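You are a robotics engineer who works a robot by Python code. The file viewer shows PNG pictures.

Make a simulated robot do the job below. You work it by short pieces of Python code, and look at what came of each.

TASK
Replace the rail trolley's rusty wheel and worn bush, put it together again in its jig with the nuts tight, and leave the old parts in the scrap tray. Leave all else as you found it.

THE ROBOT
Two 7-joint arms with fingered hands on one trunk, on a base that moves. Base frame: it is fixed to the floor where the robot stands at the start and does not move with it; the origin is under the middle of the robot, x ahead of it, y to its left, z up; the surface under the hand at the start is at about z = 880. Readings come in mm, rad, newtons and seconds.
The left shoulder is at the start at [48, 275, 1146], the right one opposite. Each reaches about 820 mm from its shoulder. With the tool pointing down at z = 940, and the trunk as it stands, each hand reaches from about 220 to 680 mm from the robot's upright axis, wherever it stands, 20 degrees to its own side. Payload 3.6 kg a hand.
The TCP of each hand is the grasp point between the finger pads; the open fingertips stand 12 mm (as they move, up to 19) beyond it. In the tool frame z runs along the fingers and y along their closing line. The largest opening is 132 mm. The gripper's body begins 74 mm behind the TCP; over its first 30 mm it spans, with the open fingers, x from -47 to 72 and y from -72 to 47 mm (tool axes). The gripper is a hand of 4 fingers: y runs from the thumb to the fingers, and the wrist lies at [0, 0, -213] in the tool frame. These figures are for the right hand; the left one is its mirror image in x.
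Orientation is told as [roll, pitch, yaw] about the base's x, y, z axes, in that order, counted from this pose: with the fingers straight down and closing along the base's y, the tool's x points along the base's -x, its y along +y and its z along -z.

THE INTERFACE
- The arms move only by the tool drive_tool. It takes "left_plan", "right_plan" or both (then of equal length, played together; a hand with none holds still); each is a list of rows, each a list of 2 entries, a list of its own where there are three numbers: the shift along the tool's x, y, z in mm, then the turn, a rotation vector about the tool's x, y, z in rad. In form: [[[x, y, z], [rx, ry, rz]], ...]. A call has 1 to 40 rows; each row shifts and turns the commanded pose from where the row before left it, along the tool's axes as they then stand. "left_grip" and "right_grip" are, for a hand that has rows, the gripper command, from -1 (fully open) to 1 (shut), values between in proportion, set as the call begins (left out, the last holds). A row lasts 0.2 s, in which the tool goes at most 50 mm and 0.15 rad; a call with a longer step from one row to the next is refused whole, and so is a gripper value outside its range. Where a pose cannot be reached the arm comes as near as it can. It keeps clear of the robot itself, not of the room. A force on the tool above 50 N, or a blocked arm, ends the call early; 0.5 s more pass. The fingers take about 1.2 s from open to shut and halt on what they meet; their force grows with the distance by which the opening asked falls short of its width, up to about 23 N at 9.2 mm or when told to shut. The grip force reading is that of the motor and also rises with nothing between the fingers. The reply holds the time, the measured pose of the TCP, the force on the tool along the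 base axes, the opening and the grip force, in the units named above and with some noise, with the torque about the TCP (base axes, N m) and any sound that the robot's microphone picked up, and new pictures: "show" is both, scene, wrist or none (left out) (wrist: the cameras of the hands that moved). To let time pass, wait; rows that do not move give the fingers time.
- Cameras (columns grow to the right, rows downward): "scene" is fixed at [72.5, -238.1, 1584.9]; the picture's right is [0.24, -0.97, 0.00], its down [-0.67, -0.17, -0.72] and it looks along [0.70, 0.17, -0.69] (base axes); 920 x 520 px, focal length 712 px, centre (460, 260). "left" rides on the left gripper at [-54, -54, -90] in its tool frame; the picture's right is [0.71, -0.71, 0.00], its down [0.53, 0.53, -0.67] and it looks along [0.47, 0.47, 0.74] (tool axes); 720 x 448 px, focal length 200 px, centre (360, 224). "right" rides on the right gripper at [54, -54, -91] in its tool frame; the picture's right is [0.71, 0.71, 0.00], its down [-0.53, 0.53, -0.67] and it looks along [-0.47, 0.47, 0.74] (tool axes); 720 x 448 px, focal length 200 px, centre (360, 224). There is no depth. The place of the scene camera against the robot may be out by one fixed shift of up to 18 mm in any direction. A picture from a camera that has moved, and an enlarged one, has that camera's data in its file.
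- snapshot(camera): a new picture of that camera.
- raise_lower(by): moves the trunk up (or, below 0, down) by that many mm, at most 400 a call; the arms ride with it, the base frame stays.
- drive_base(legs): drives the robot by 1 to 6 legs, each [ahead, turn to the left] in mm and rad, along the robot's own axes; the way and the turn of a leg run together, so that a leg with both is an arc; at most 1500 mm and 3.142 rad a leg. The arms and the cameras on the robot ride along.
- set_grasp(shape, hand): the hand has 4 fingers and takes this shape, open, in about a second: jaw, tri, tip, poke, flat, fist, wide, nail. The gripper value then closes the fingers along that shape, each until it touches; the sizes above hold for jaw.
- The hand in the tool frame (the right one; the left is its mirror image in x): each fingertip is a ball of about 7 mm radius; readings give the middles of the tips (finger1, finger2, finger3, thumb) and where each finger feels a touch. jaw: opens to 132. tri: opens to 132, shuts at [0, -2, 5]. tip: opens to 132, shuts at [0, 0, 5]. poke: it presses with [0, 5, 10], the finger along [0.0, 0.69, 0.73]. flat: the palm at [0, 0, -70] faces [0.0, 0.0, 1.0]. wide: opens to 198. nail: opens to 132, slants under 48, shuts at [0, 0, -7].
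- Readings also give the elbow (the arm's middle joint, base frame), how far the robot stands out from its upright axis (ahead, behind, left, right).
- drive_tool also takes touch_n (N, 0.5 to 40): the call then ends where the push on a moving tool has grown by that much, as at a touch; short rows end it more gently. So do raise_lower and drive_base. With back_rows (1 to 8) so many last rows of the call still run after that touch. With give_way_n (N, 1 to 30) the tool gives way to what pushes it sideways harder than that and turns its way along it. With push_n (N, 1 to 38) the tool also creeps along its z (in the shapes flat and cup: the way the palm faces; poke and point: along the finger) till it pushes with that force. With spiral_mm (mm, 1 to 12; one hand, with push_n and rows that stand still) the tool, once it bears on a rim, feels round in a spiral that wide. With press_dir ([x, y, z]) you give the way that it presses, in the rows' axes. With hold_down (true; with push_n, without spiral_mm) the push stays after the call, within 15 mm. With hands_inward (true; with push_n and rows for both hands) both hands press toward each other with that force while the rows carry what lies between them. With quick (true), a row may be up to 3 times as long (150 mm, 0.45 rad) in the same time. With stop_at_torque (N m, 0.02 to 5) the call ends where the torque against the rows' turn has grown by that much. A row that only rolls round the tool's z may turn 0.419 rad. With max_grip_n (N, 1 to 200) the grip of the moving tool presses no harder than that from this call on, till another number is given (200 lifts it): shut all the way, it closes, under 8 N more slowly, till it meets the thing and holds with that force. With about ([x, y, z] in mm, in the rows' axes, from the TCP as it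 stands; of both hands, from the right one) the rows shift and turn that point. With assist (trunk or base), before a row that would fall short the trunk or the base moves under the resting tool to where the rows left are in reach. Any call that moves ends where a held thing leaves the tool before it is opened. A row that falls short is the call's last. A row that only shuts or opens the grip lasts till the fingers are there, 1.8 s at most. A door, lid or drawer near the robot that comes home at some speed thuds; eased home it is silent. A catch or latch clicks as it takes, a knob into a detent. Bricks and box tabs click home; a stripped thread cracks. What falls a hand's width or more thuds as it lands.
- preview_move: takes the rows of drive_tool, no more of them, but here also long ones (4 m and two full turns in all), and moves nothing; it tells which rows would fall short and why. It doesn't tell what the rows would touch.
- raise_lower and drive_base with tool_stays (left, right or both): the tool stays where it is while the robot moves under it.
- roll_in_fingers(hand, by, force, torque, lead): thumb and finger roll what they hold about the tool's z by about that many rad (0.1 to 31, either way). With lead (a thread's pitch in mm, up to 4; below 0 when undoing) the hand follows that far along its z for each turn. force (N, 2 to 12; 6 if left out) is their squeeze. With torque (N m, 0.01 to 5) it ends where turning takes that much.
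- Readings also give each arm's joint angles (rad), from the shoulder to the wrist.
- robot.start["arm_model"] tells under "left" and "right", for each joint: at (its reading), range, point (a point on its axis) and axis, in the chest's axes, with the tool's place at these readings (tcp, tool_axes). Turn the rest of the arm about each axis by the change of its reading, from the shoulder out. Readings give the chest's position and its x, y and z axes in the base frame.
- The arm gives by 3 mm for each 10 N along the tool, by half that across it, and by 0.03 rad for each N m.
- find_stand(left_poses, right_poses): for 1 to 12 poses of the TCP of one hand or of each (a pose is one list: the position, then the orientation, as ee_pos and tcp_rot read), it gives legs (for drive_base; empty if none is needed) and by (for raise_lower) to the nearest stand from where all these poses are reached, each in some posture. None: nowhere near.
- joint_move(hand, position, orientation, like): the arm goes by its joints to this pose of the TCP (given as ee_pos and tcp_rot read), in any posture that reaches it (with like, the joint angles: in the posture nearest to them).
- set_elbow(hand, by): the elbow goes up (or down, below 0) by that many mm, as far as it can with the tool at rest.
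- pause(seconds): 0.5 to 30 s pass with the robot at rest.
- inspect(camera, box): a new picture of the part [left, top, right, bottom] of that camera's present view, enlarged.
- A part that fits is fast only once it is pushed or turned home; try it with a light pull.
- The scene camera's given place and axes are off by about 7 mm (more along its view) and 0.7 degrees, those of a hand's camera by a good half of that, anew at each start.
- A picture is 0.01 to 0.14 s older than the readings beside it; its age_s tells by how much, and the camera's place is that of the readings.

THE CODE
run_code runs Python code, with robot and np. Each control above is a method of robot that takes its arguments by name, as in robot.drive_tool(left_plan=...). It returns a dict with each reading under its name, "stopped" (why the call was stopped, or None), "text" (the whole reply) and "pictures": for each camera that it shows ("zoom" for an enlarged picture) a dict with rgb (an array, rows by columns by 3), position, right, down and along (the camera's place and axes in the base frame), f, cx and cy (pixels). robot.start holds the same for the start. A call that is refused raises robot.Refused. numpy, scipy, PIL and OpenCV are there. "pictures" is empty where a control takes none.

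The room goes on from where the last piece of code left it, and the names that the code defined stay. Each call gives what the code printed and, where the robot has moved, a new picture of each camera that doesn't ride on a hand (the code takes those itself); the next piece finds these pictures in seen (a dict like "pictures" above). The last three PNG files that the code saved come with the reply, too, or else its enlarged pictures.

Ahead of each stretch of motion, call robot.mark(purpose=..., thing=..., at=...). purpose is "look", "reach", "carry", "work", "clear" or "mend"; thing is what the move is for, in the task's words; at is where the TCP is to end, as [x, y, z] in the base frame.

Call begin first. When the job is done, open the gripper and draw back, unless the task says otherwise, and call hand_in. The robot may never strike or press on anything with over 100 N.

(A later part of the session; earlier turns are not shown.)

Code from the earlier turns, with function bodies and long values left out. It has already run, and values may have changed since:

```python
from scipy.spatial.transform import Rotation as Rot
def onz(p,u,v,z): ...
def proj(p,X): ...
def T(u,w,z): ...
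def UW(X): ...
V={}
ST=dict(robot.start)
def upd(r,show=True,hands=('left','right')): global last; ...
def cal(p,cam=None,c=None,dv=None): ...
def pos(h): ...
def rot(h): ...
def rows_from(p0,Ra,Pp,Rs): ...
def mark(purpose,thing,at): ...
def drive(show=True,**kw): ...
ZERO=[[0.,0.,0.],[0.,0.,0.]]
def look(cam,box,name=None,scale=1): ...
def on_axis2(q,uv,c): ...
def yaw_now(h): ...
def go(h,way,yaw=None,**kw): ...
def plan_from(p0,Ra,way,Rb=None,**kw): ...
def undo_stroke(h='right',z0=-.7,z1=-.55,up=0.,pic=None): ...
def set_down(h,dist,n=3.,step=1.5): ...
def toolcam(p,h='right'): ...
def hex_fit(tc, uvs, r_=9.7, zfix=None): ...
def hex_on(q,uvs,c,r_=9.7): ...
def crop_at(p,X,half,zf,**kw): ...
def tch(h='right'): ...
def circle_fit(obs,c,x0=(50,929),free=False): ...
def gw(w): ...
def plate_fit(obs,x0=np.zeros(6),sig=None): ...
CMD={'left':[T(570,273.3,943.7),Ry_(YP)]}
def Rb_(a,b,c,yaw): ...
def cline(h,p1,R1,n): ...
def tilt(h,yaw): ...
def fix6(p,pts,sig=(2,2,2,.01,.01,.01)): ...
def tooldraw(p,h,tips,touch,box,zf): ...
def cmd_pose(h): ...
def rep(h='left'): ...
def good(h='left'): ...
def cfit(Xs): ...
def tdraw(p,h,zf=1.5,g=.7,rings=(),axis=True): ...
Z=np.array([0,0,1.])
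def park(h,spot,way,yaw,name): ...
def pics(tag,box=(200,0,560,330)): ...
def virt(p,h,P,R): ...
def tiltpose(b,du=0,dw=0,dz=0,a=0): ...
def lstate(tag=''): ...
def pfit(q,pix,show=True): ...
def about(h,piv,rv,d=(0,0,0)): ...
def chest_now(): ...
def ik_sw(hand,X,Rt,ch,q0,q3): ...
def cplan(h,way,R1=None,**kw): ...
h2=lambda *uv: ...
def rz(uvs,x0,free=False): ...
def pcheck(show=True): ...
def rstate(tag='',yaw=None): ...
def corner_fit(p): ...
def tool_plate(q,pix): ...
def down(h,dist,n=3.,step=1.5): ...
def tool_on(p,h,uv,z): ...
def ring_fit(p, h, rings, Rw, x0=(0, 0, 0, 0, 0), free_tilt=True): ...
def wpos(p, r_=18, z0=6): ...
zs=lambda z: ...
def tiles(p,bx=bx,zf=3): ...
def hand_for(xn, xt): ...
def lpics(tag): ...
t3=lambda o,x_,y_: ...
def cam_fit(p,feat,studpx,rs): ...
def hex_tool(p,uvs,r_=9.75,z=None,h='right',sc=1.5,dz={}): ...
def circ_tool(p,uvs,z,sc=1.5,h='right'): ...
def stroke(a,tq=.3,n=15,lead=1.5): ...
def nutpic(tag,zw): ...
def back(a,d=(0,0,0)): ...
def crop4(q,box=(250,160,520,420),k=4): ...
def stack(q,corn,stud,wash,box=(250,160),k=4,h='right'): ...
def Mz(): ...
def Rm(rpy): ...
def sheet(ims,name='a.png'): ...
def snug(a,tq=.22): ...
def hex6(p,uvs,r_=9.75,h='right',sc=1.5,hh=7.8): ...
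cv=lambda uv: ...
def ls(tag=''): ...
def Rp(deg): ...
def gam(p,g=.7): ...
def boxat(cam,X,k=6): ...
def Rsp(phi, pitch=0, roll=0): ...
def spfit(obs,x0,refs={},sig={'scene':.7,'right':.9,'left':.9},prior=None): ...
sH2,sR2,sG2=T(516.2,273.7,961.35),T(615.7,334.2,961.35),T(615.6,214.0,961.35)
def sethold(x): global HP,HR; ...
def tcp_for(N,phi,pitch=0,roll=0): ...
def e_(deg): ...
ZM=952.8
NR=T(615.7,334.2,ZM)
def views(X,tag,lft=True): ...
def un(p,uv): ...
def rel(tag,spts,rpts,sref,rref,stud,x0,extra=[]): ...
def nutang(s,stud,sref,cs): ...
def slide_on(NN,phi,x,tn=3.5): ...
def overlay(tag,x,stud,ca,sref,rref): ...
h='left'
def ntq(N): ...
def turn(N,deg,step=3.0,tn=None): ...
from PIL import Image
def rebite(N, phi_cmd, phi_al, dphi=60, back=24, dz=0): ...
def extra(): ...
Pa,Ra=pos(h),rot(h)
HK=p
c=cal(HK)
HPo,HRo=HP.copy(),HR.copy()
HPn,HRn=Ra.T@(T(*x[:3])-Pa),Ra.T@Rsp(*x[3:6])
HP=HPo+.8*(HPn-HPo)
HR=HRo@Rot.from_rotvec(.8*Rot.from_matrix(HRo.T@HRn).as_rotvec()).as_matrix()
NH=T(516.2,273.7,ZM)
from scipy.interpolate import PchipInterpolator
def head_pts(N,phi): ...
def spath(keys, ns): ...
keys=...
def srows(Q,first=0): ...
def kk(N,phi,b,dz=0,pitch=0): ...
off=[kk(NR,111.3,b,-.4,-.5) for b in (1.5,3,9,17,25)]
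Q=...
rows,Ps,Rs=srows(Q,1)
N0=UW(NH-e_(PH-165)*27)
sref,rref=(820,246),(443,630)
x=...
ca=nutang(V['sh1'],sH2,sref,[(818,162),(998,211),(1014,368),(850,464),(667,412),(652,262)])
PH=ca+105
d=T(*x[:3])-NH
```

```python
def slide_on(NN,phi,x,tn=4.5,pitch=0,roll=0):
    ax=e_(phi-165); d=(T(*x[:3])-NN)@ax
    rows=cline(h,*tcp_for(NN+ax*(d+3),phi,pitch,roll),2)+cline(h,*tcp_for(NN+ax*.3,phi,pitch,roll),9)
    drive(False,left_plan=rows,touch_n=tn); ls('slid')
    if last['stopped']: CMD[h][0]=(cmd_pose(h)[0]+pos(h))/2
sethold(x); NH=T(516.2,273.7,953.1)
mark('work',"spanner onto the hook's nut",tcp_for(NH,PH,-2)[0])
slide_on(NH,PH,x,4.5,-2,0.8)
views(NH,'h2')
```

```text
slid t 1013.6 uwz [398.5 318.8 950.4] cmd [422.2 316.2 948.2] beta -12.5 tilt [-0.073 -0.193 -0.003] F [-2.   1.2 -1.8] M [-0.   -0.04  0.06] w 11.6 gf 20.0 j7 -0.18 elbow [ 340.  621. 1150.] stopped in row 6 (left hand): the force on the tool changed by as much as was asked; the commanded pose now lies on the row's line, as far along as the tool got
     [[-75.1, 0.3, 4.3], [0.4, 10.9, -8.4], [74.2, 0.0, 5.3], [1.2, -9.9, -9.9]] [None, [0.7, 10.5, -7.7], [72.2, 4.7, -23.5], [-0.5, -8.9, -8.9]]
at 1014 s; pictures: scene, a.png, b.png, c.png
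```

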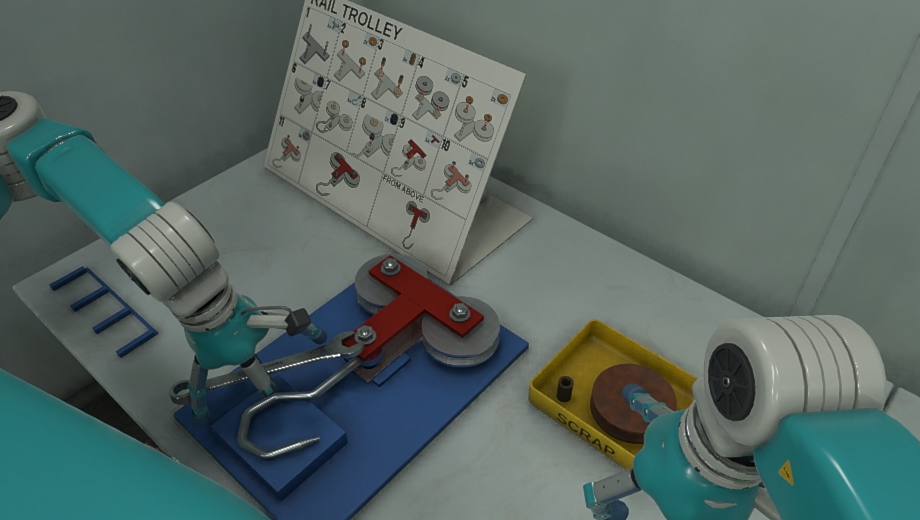

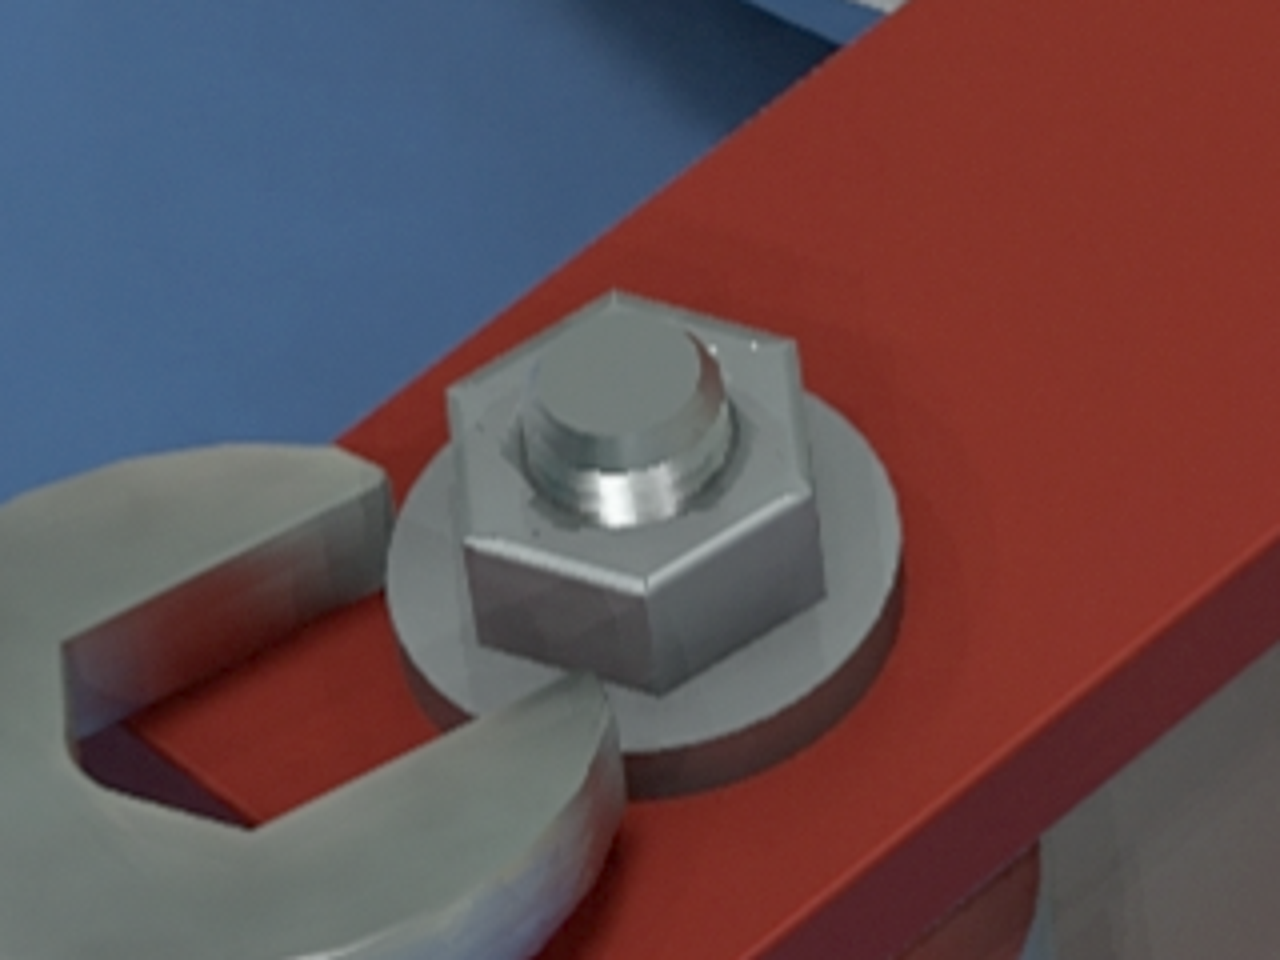

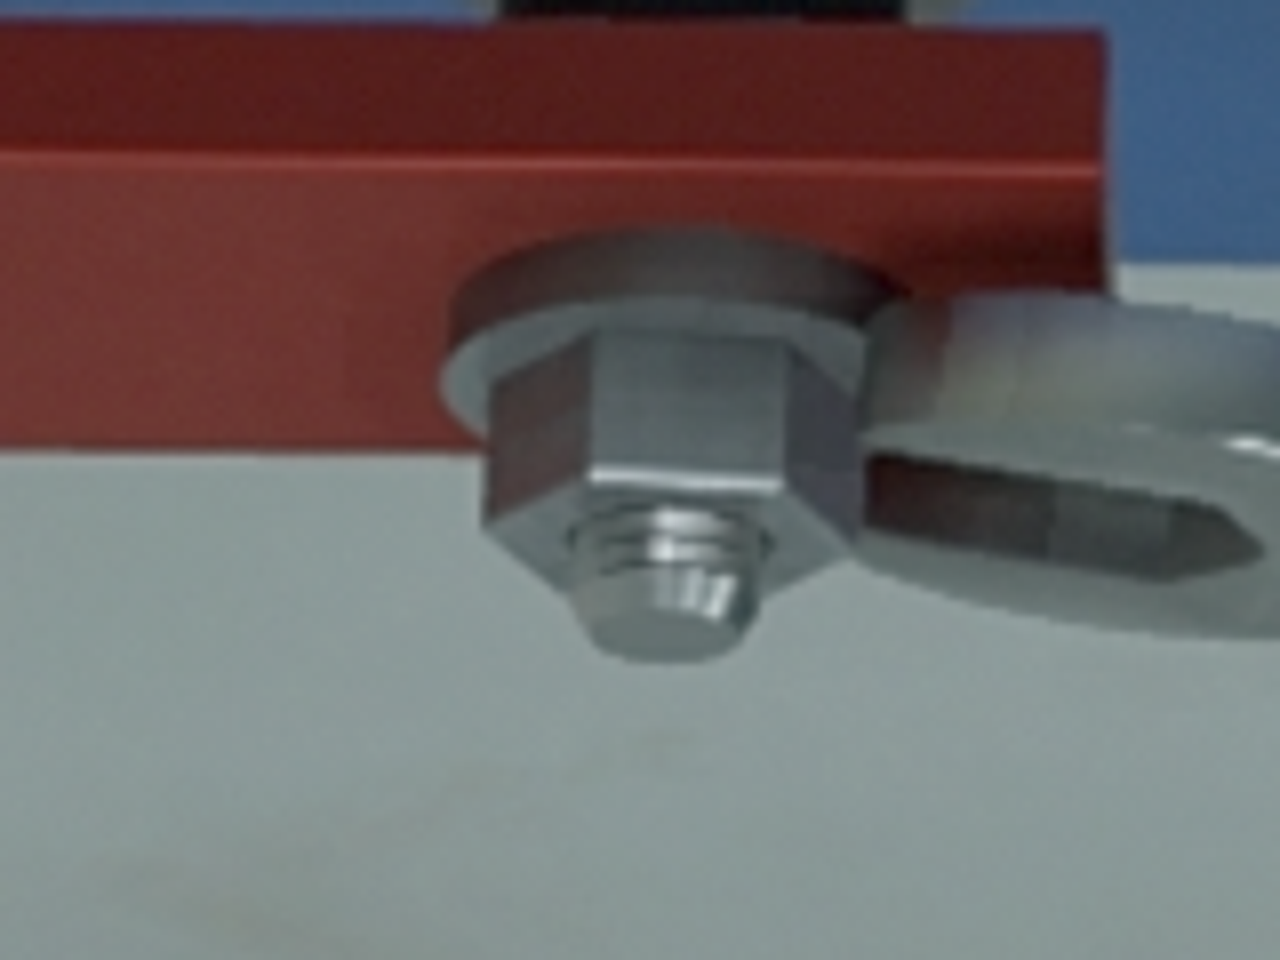

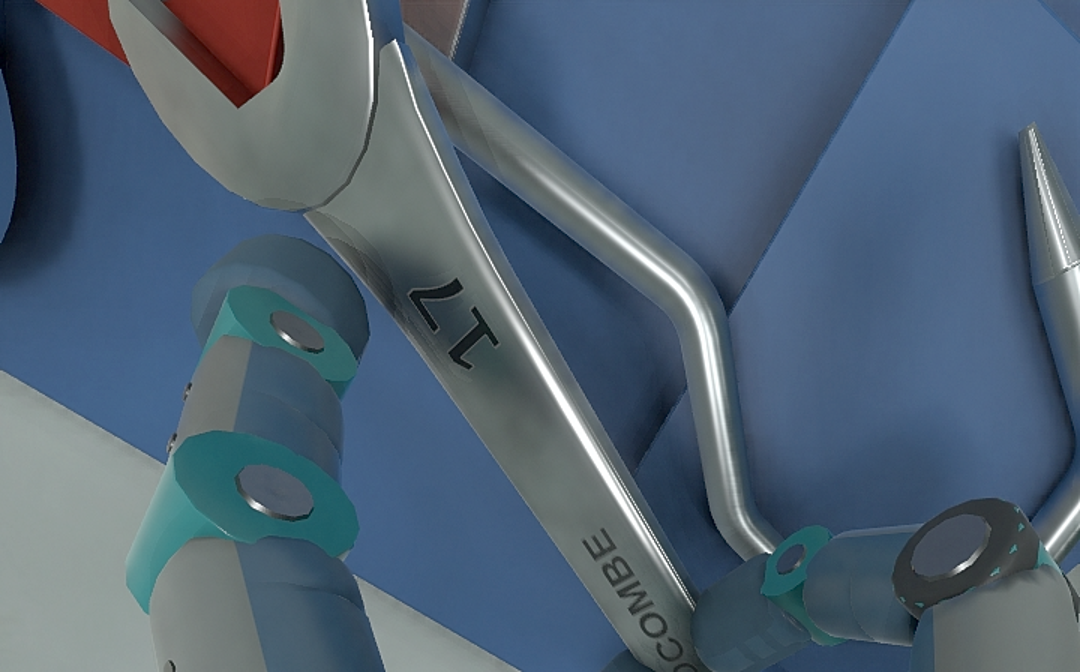

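```python
sref,rref=(617,376),(667,630)
def rel(tag,spts,rpts,sref,rref,stud,x0,extra=[],pr=(2,1,2)):
    s,r=V['s'+tag],V['r'+tag]
    obs=[(s,1,{k:un(s,v) for k,v in spts.items()}),(r,1,{k:un(r,v) for k,v in rpts.items()})]+extra
    return spfit(obs,x0,{'scene':[(stud,un(s,sref))],'right':[(stud,un(r,rref))]},prior=(np.array(x0[3:]),np.array(pr)))
x=rel('h2',dict(sf=(65,645),sfb=(76,742),tf=(381,474),sn=(252,830),tn=(590,672)),dict(tn=(862,432),sf=(1168,580),tf=(858,530)),sref,rref,sH2,[*UW(NH-e_(PH-165)*22),PH,-2.5,-6],pr=(3,3,15))
overlay('h2',x,sH2,ca,sref,rref)
d=T(*x[:3])-NH; print('PH',PH,'along',d@e_(PH-165),'side',d@e_(PH-75),'z',d[2])
p=look('scene',[160,320,380,440]); gam(p).resize((1320,720),Image.BICUBIC).save('b.png')
p=look('left',[330,130,490,230]); gam(p).resize((1280,800),Image.BICUBIC).save('c.png')
print(np.round(UW(CMD[h][0]),1),np.round(UW(cmd_pose(h)[0]),1))
```

```text
N [493.66 276.92 951.06] phi,pitch,roll [156.7  -4.4  -6.4] sd [0.16 0.32 0.28 0.43 0.56 0.62] chi 1.76 offs [array([-1.9,  1. ]), array([ 4.3, -1.1])]
PH 156.65503485920465 along -22.77171816436687 side -0.08759392661693398 z -2.0425333086004684
[399.1 318.7 950.2] [399.6 318.6 949.9]
at 1014 s; pictures: scene, a.png, b.png, c.png
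```

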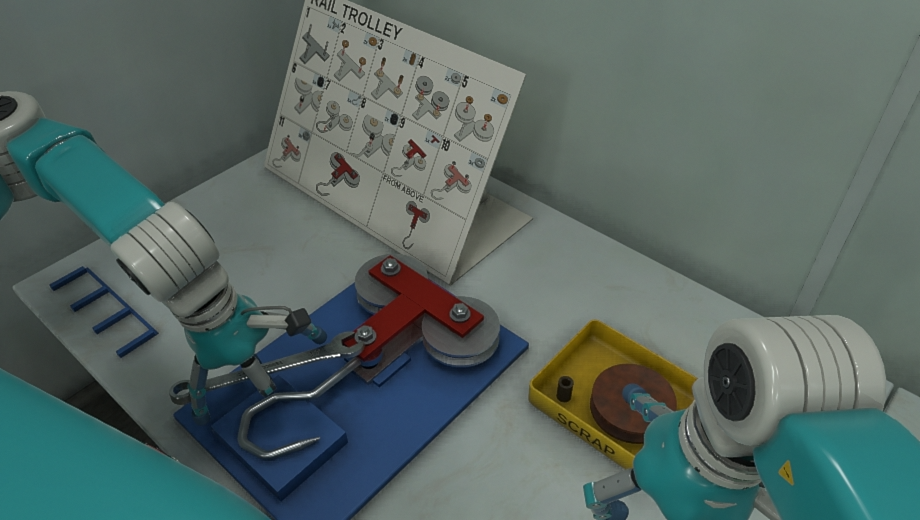

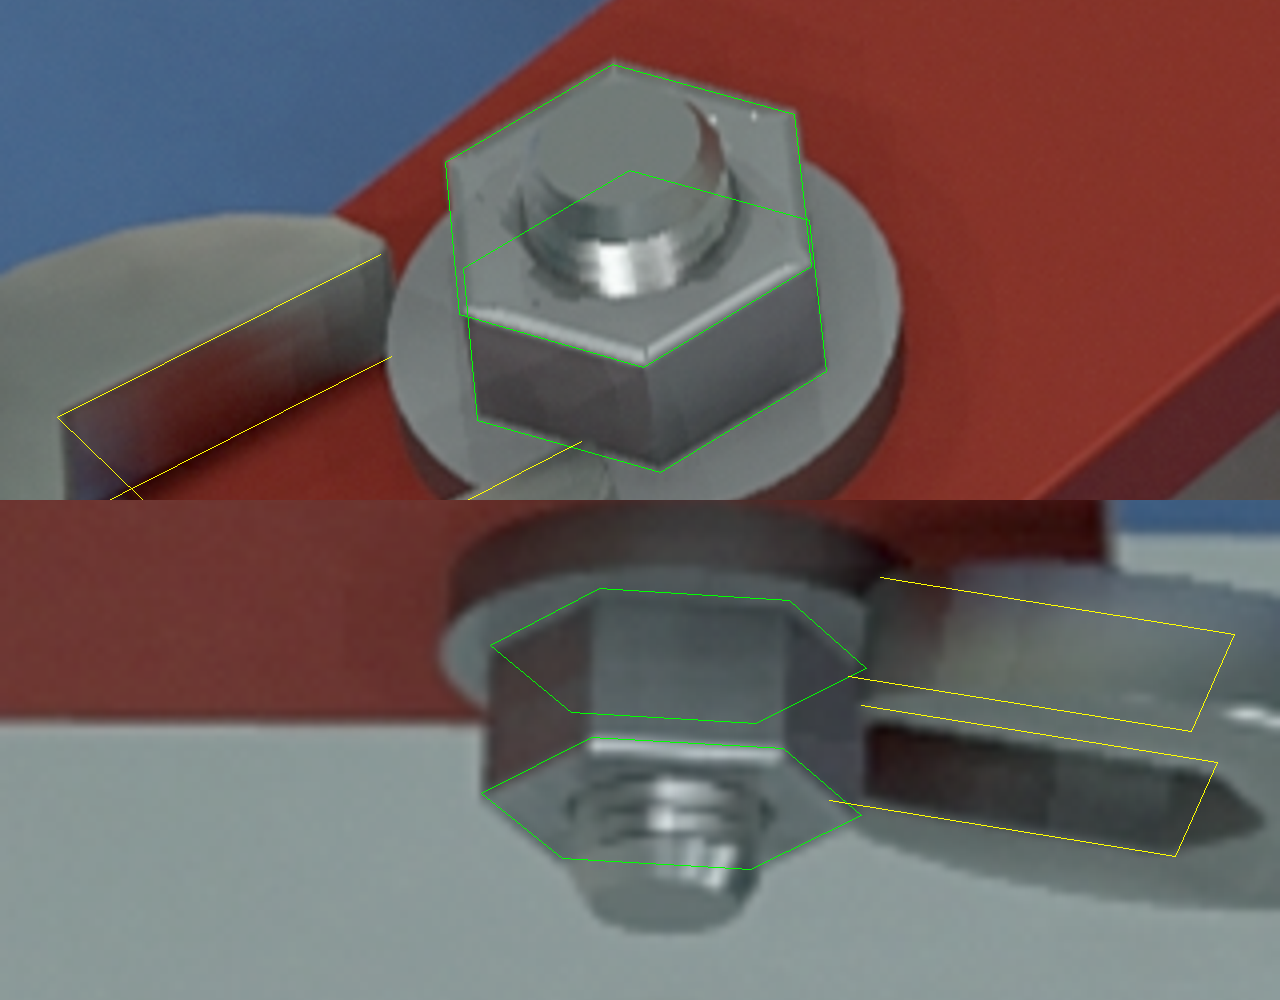

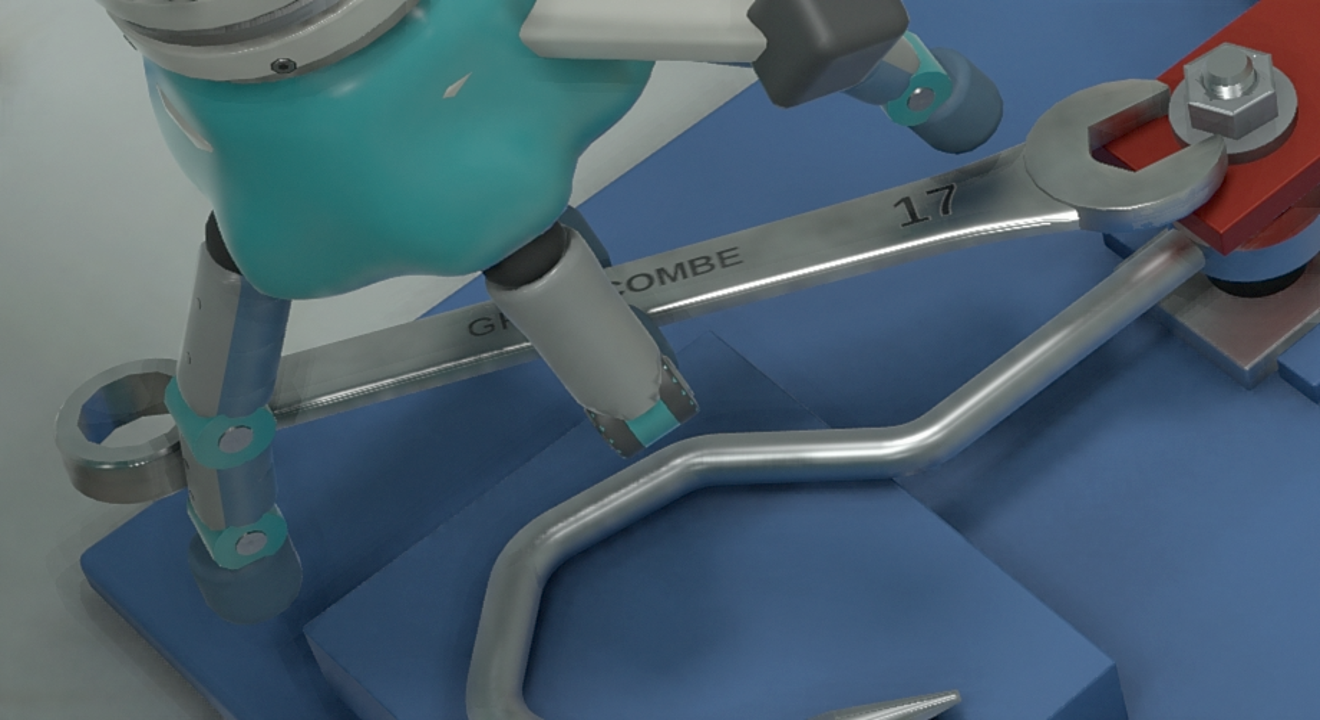

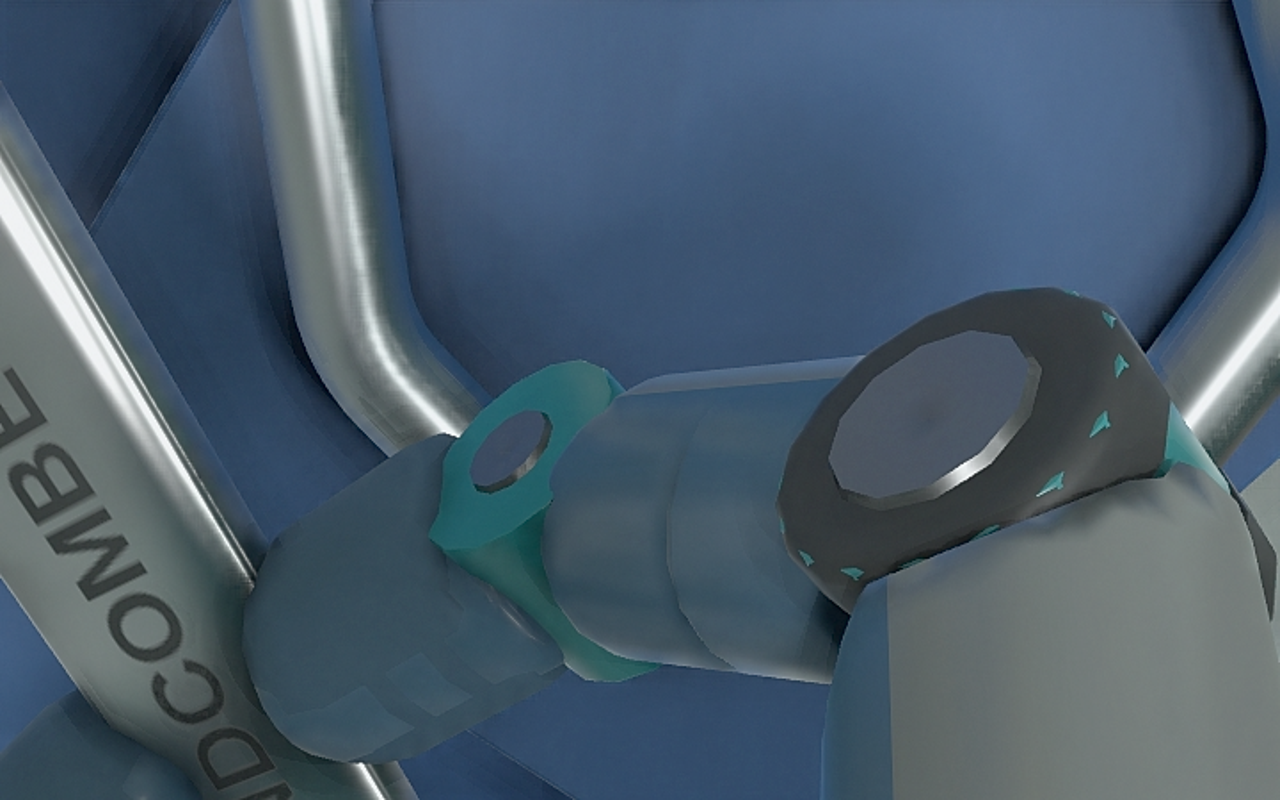

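```python
sethold(x); NH=T(516.2,273.7,953.6)
P,R=tcp_for(NH-e_(PH-165)*26.5,PH,-3,-1)
mark('mend',"level the spanner before the hook's nut",P)
rows=cline(h,CMD[h][0]-e_(PH-165)*3.5,CMD[h][1],1)+cline(h,P,R,3)
drive(False,left_plan=rows+[ZERO]*2); ls('level'); print(np.round(UW(pos(h)+rot(h)@np.array(ST['left_fingertips'][2]))))
views(NH-e_(PH-165)*12,'h3')
```

```text
level t 1015.1 uwz [396.5 320.5 951.1] cmd [395.8 320.  950.3] beta -14.4 tilt [-0.003 -0.25   0.007] F [-0.2 -0.4 -1.3] M [0.02 0.01 0.  ] w 10.4 gf 20.0 j7 -0.134 elbow [ 345.  607. 1161.] 
     [[-75.1, 0.3, 4.3], [0.4, 10.9, -8.4], [74.2, 0.0, 5.3], [-0.4, -10.8, -7.8]] [None, [-0.4, 9.2, -8.1], [71.2, 4.4, -22.2], [0.3, -8.8, -7.9]]
[328. 338. 928.]
at 1015 s; pictures: scene, a.png, b.png, c.png
```

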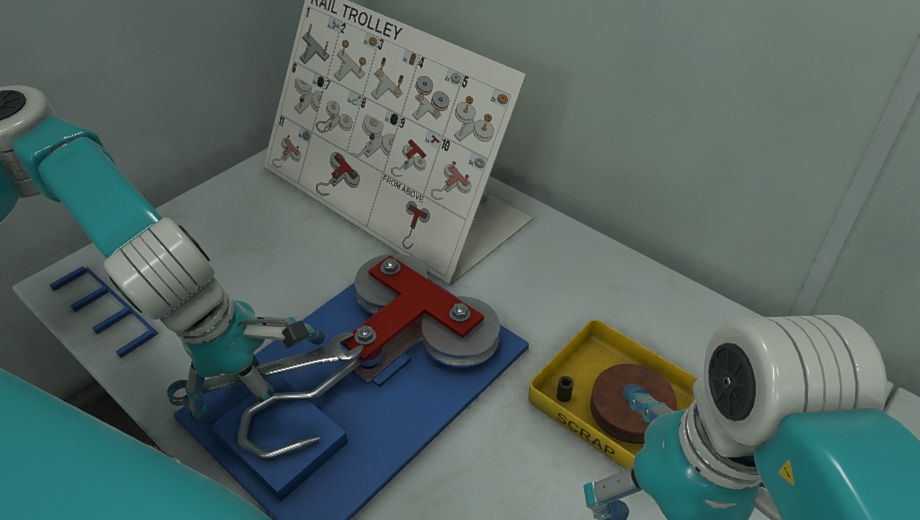

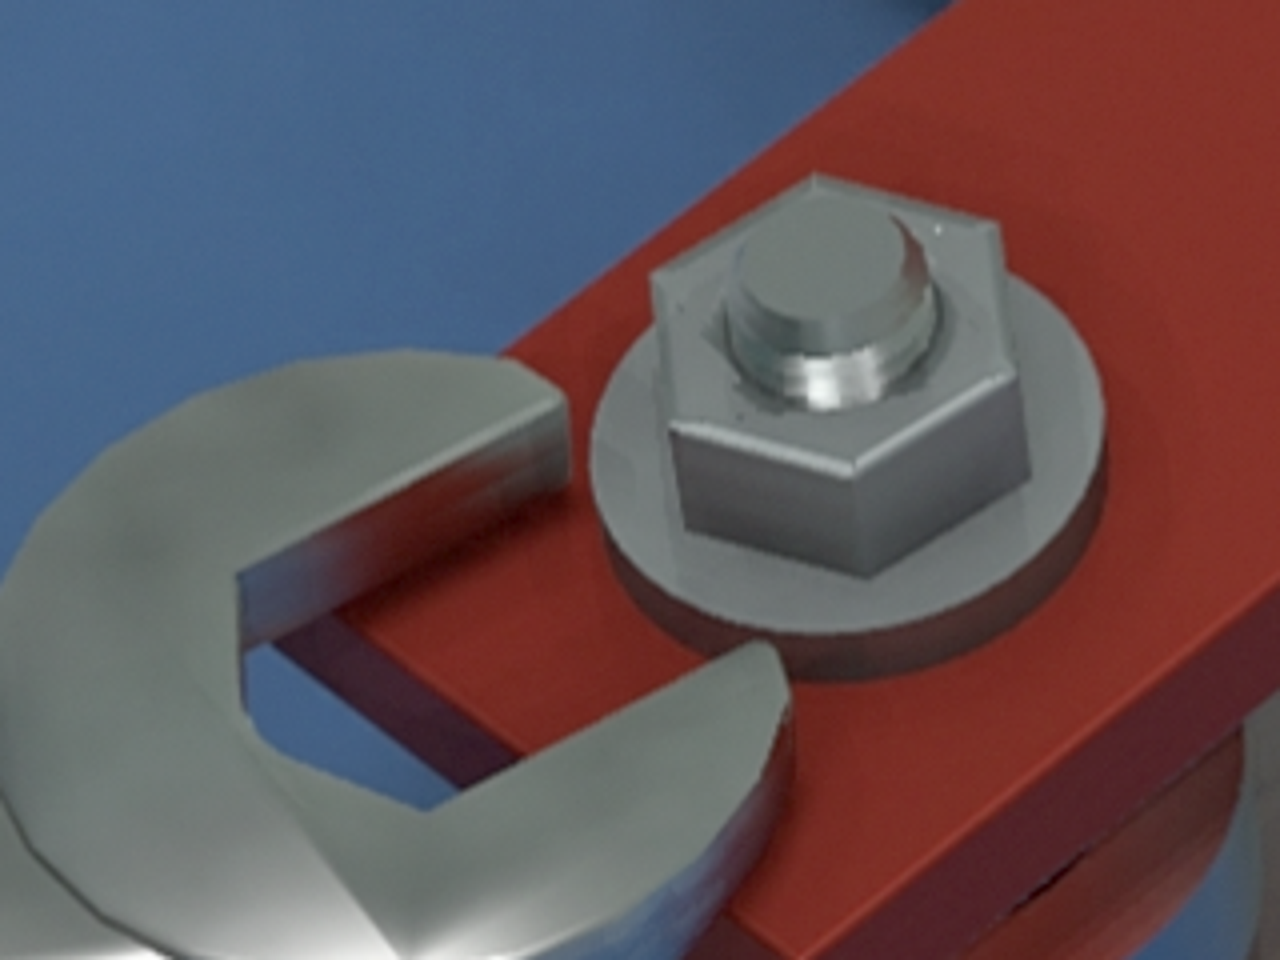

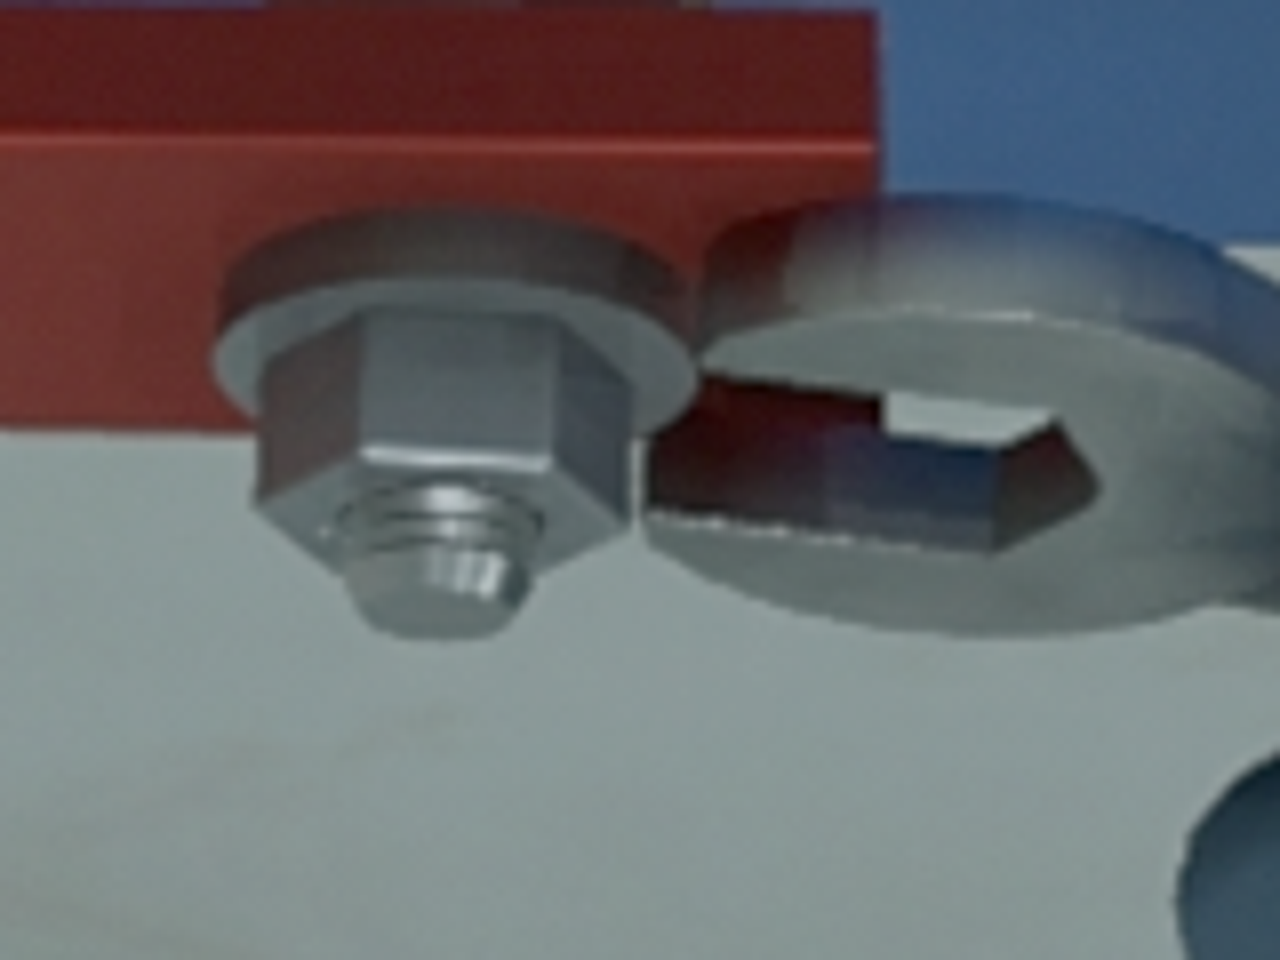

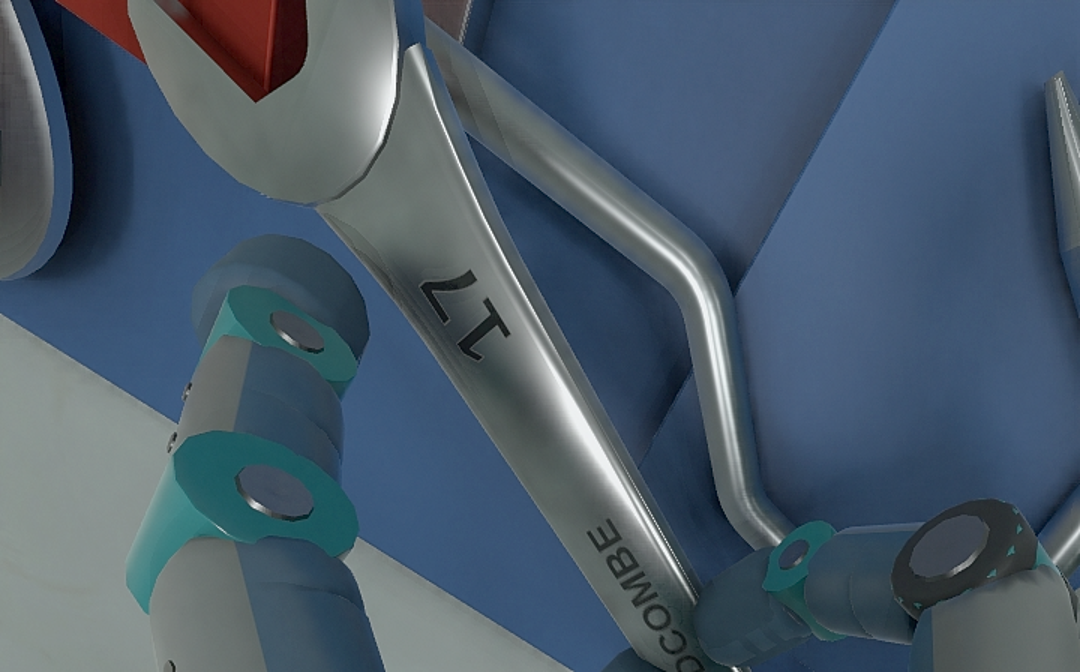

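```python
sref,rref=(820,258),(440,610)
x=rel('h3',dict(sf=(239,577),sfb=(246,650),tf=(558,397),tfb=(566,484),sn=(428,812),tn=(755,642)),dict(tn=(700,368),sn=(1057,422),sf=(993,552),tf=(647,515)),sref,rref,sH2,[*UW(NH-e_(PH-165)*25),PH,-3,4],pr=(3,3,15))
overlay('h3',x,sH2,ca,sref,rref)
d=T(*x[:3])-NH; print('PH',PH,'along',d@e_(PH-165),'side',d@e_(PH-75),'z',d[2])
Pp=pos(h)+rot(h)@np.array([0,0,-8.])
c=cal(look('right',[0,0,720,448])); u_,v_=proj(c,Pp); print(u_,v_)
p=look('right',[int(u_-60),int(v_-37),int(u_+60),int(v_+38)]); gam(p).resize((1440,900),Image.BICUBIC).save('b.png')
p=look('left',[310,160,430,235]); gam(p).resize((1280,800),Image.BICUBIC).save('c.png')
```

```text
N [491.04 276.45 949.76] phi,pitch,roll [154.6  -3.7   3.2] sd [0.15 0.3  0.25 0.38 0.51 0.49] chi 0.98 offs [array([-2.3,  0.5]), array([ 4.2, -1. ])]
PH 156.65503485920465 along -25.29040146228541 side -0.9297261996680923 z -3.8375210858600894
391.23313791497947 288.8968180408074
at 1015 s; pictures: a.png, b.png, c.png
```

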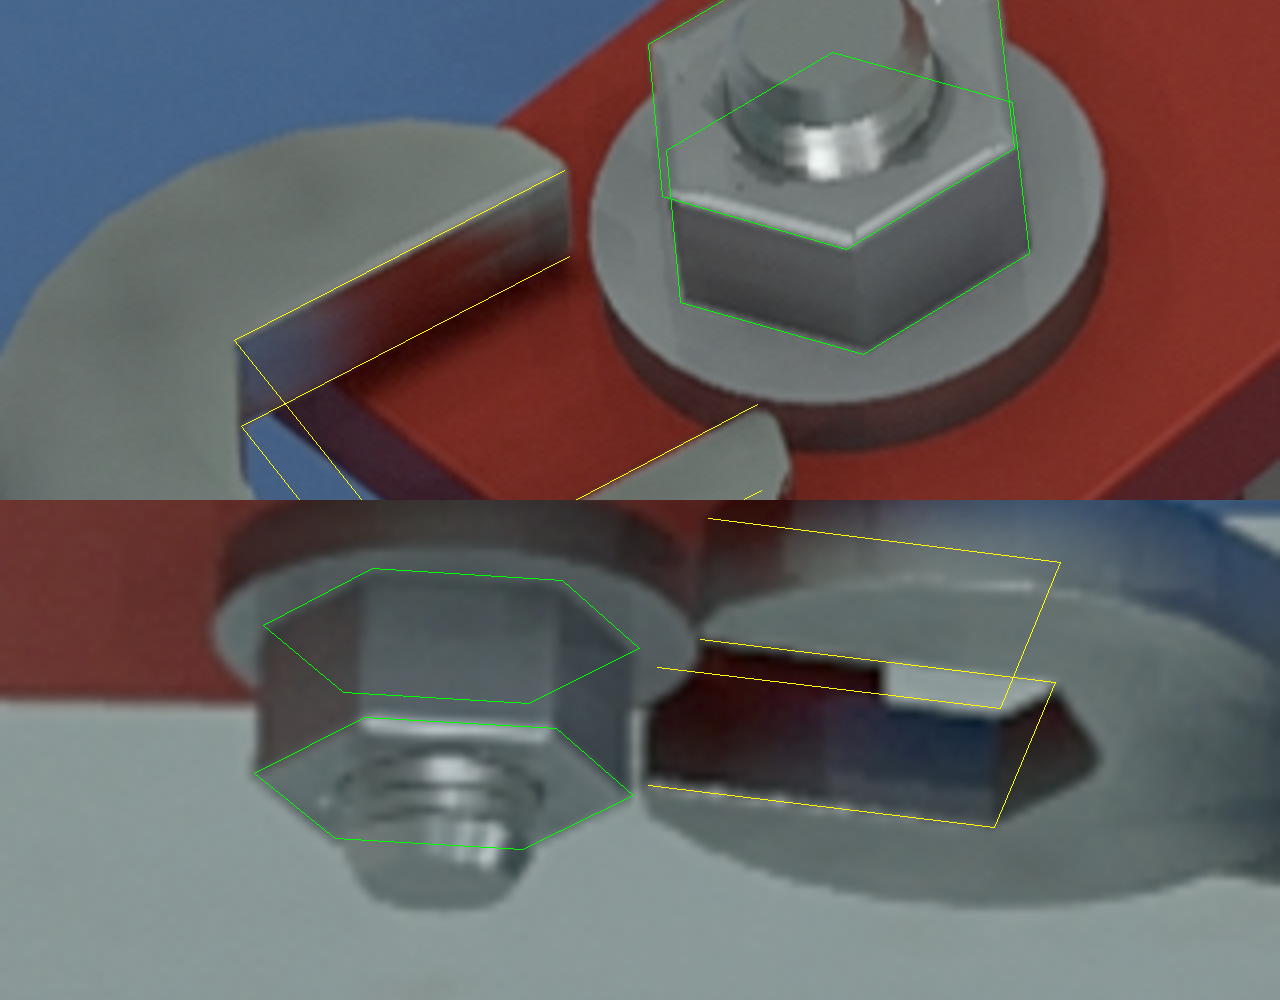

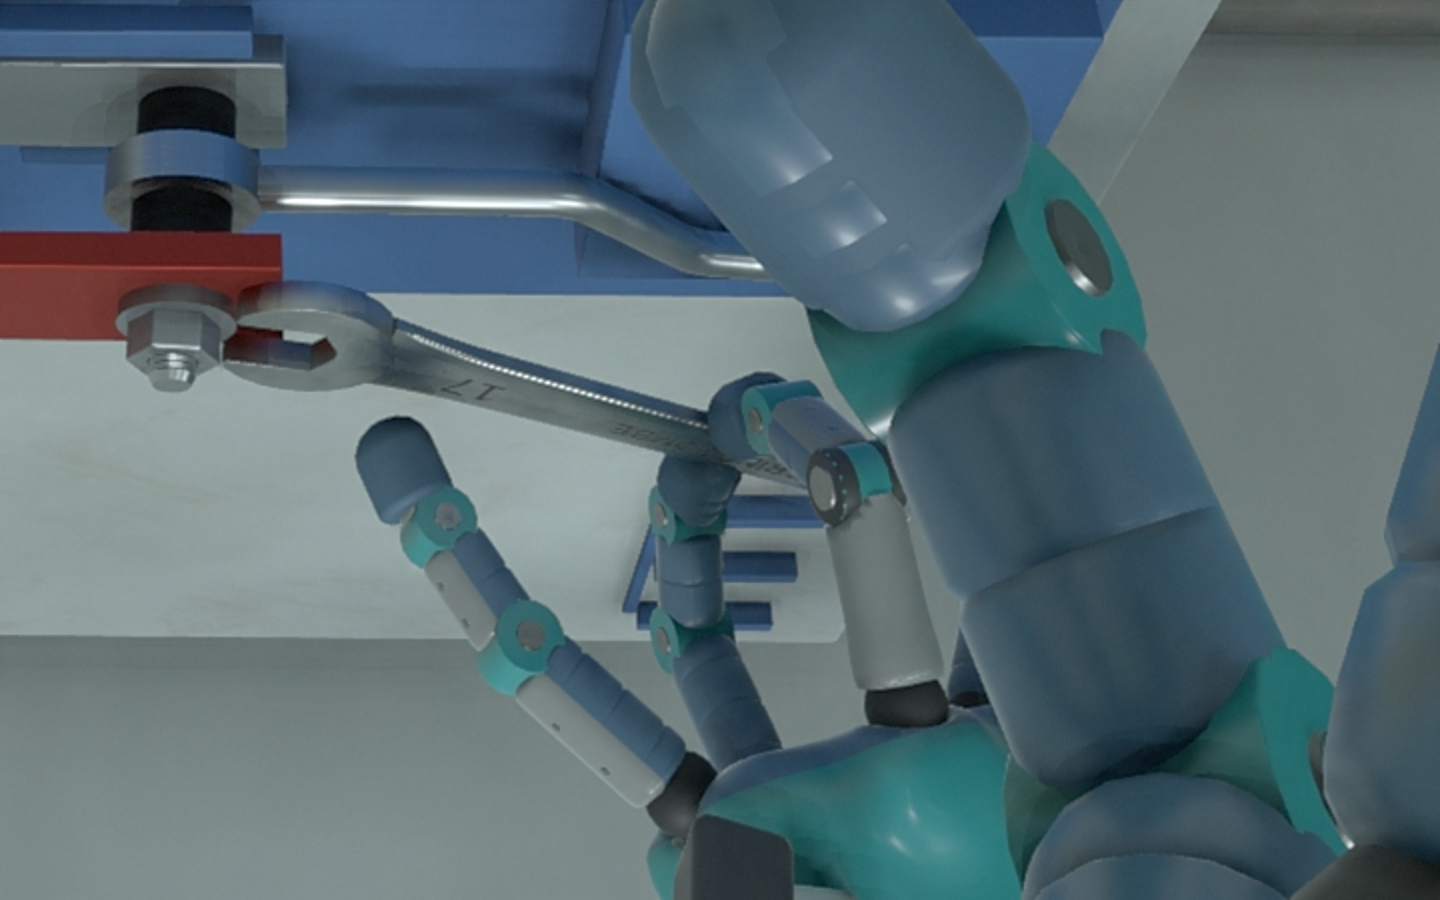

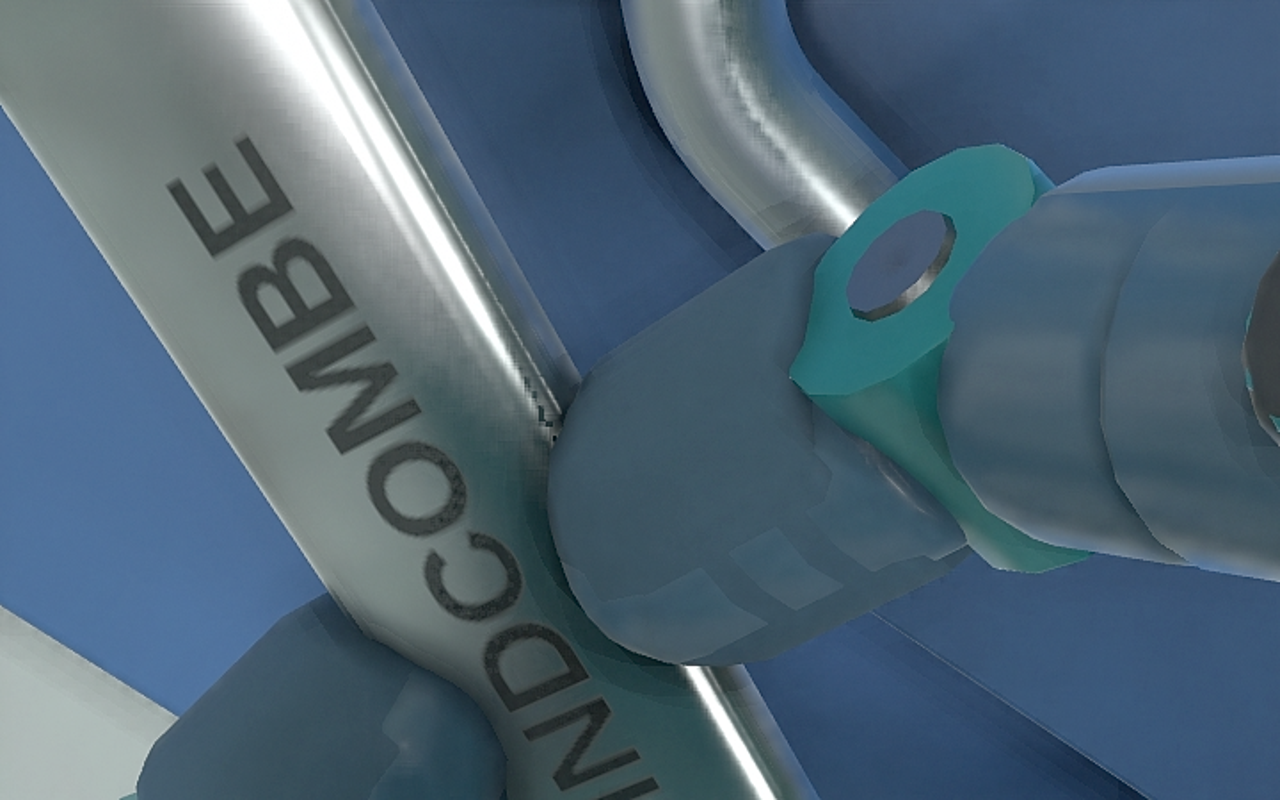

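```python
sethold(x); NH=T(516.2,273.7,954.6)
P,R=tcp_for(NH-e_(PH-165)*25.3,PH,-3.2,0.5)
mark('mend',"level the spanner before the hook's nut",P)
rows=cline(h,P,R,3)
drive(False,left_plan=rows+[ZERO]*2,max_grip_n=23,left_grip=1); ls('level'); print(np.round(UW(pos(h)+rot(h)@np.array(ST['left_fingertips'][2]))))
views(NH-e_(PH-165)*12,'h4')
```

```text
level t 1016.3 uwz [394.9 316.2 953.4] cmd [394.2 317.2 954.4] beta -11.2 tilt [-0.038 -0.241  0.001] F [-0.1  0.3 -1.3] M [ 0.01 -0.    0.02] w 9.5 gf 22.2 j7 -0.091 elbow [ 345.  614. 1156.] 
     [[-75.1, 0.3, 4.3], [0.4, 10.9, -8.4], [73.4, -0.1, 4.9], [-0.8, -10.1, -7.1]] [None, [-1.3, 9.1, -5.5], [71.5, 5.3, -15.3], [-1.8, -8.1, -4.8]]
[326. 330. 931.]
at 1016 s; pictures: scene, a.png, b.png, c.png
```

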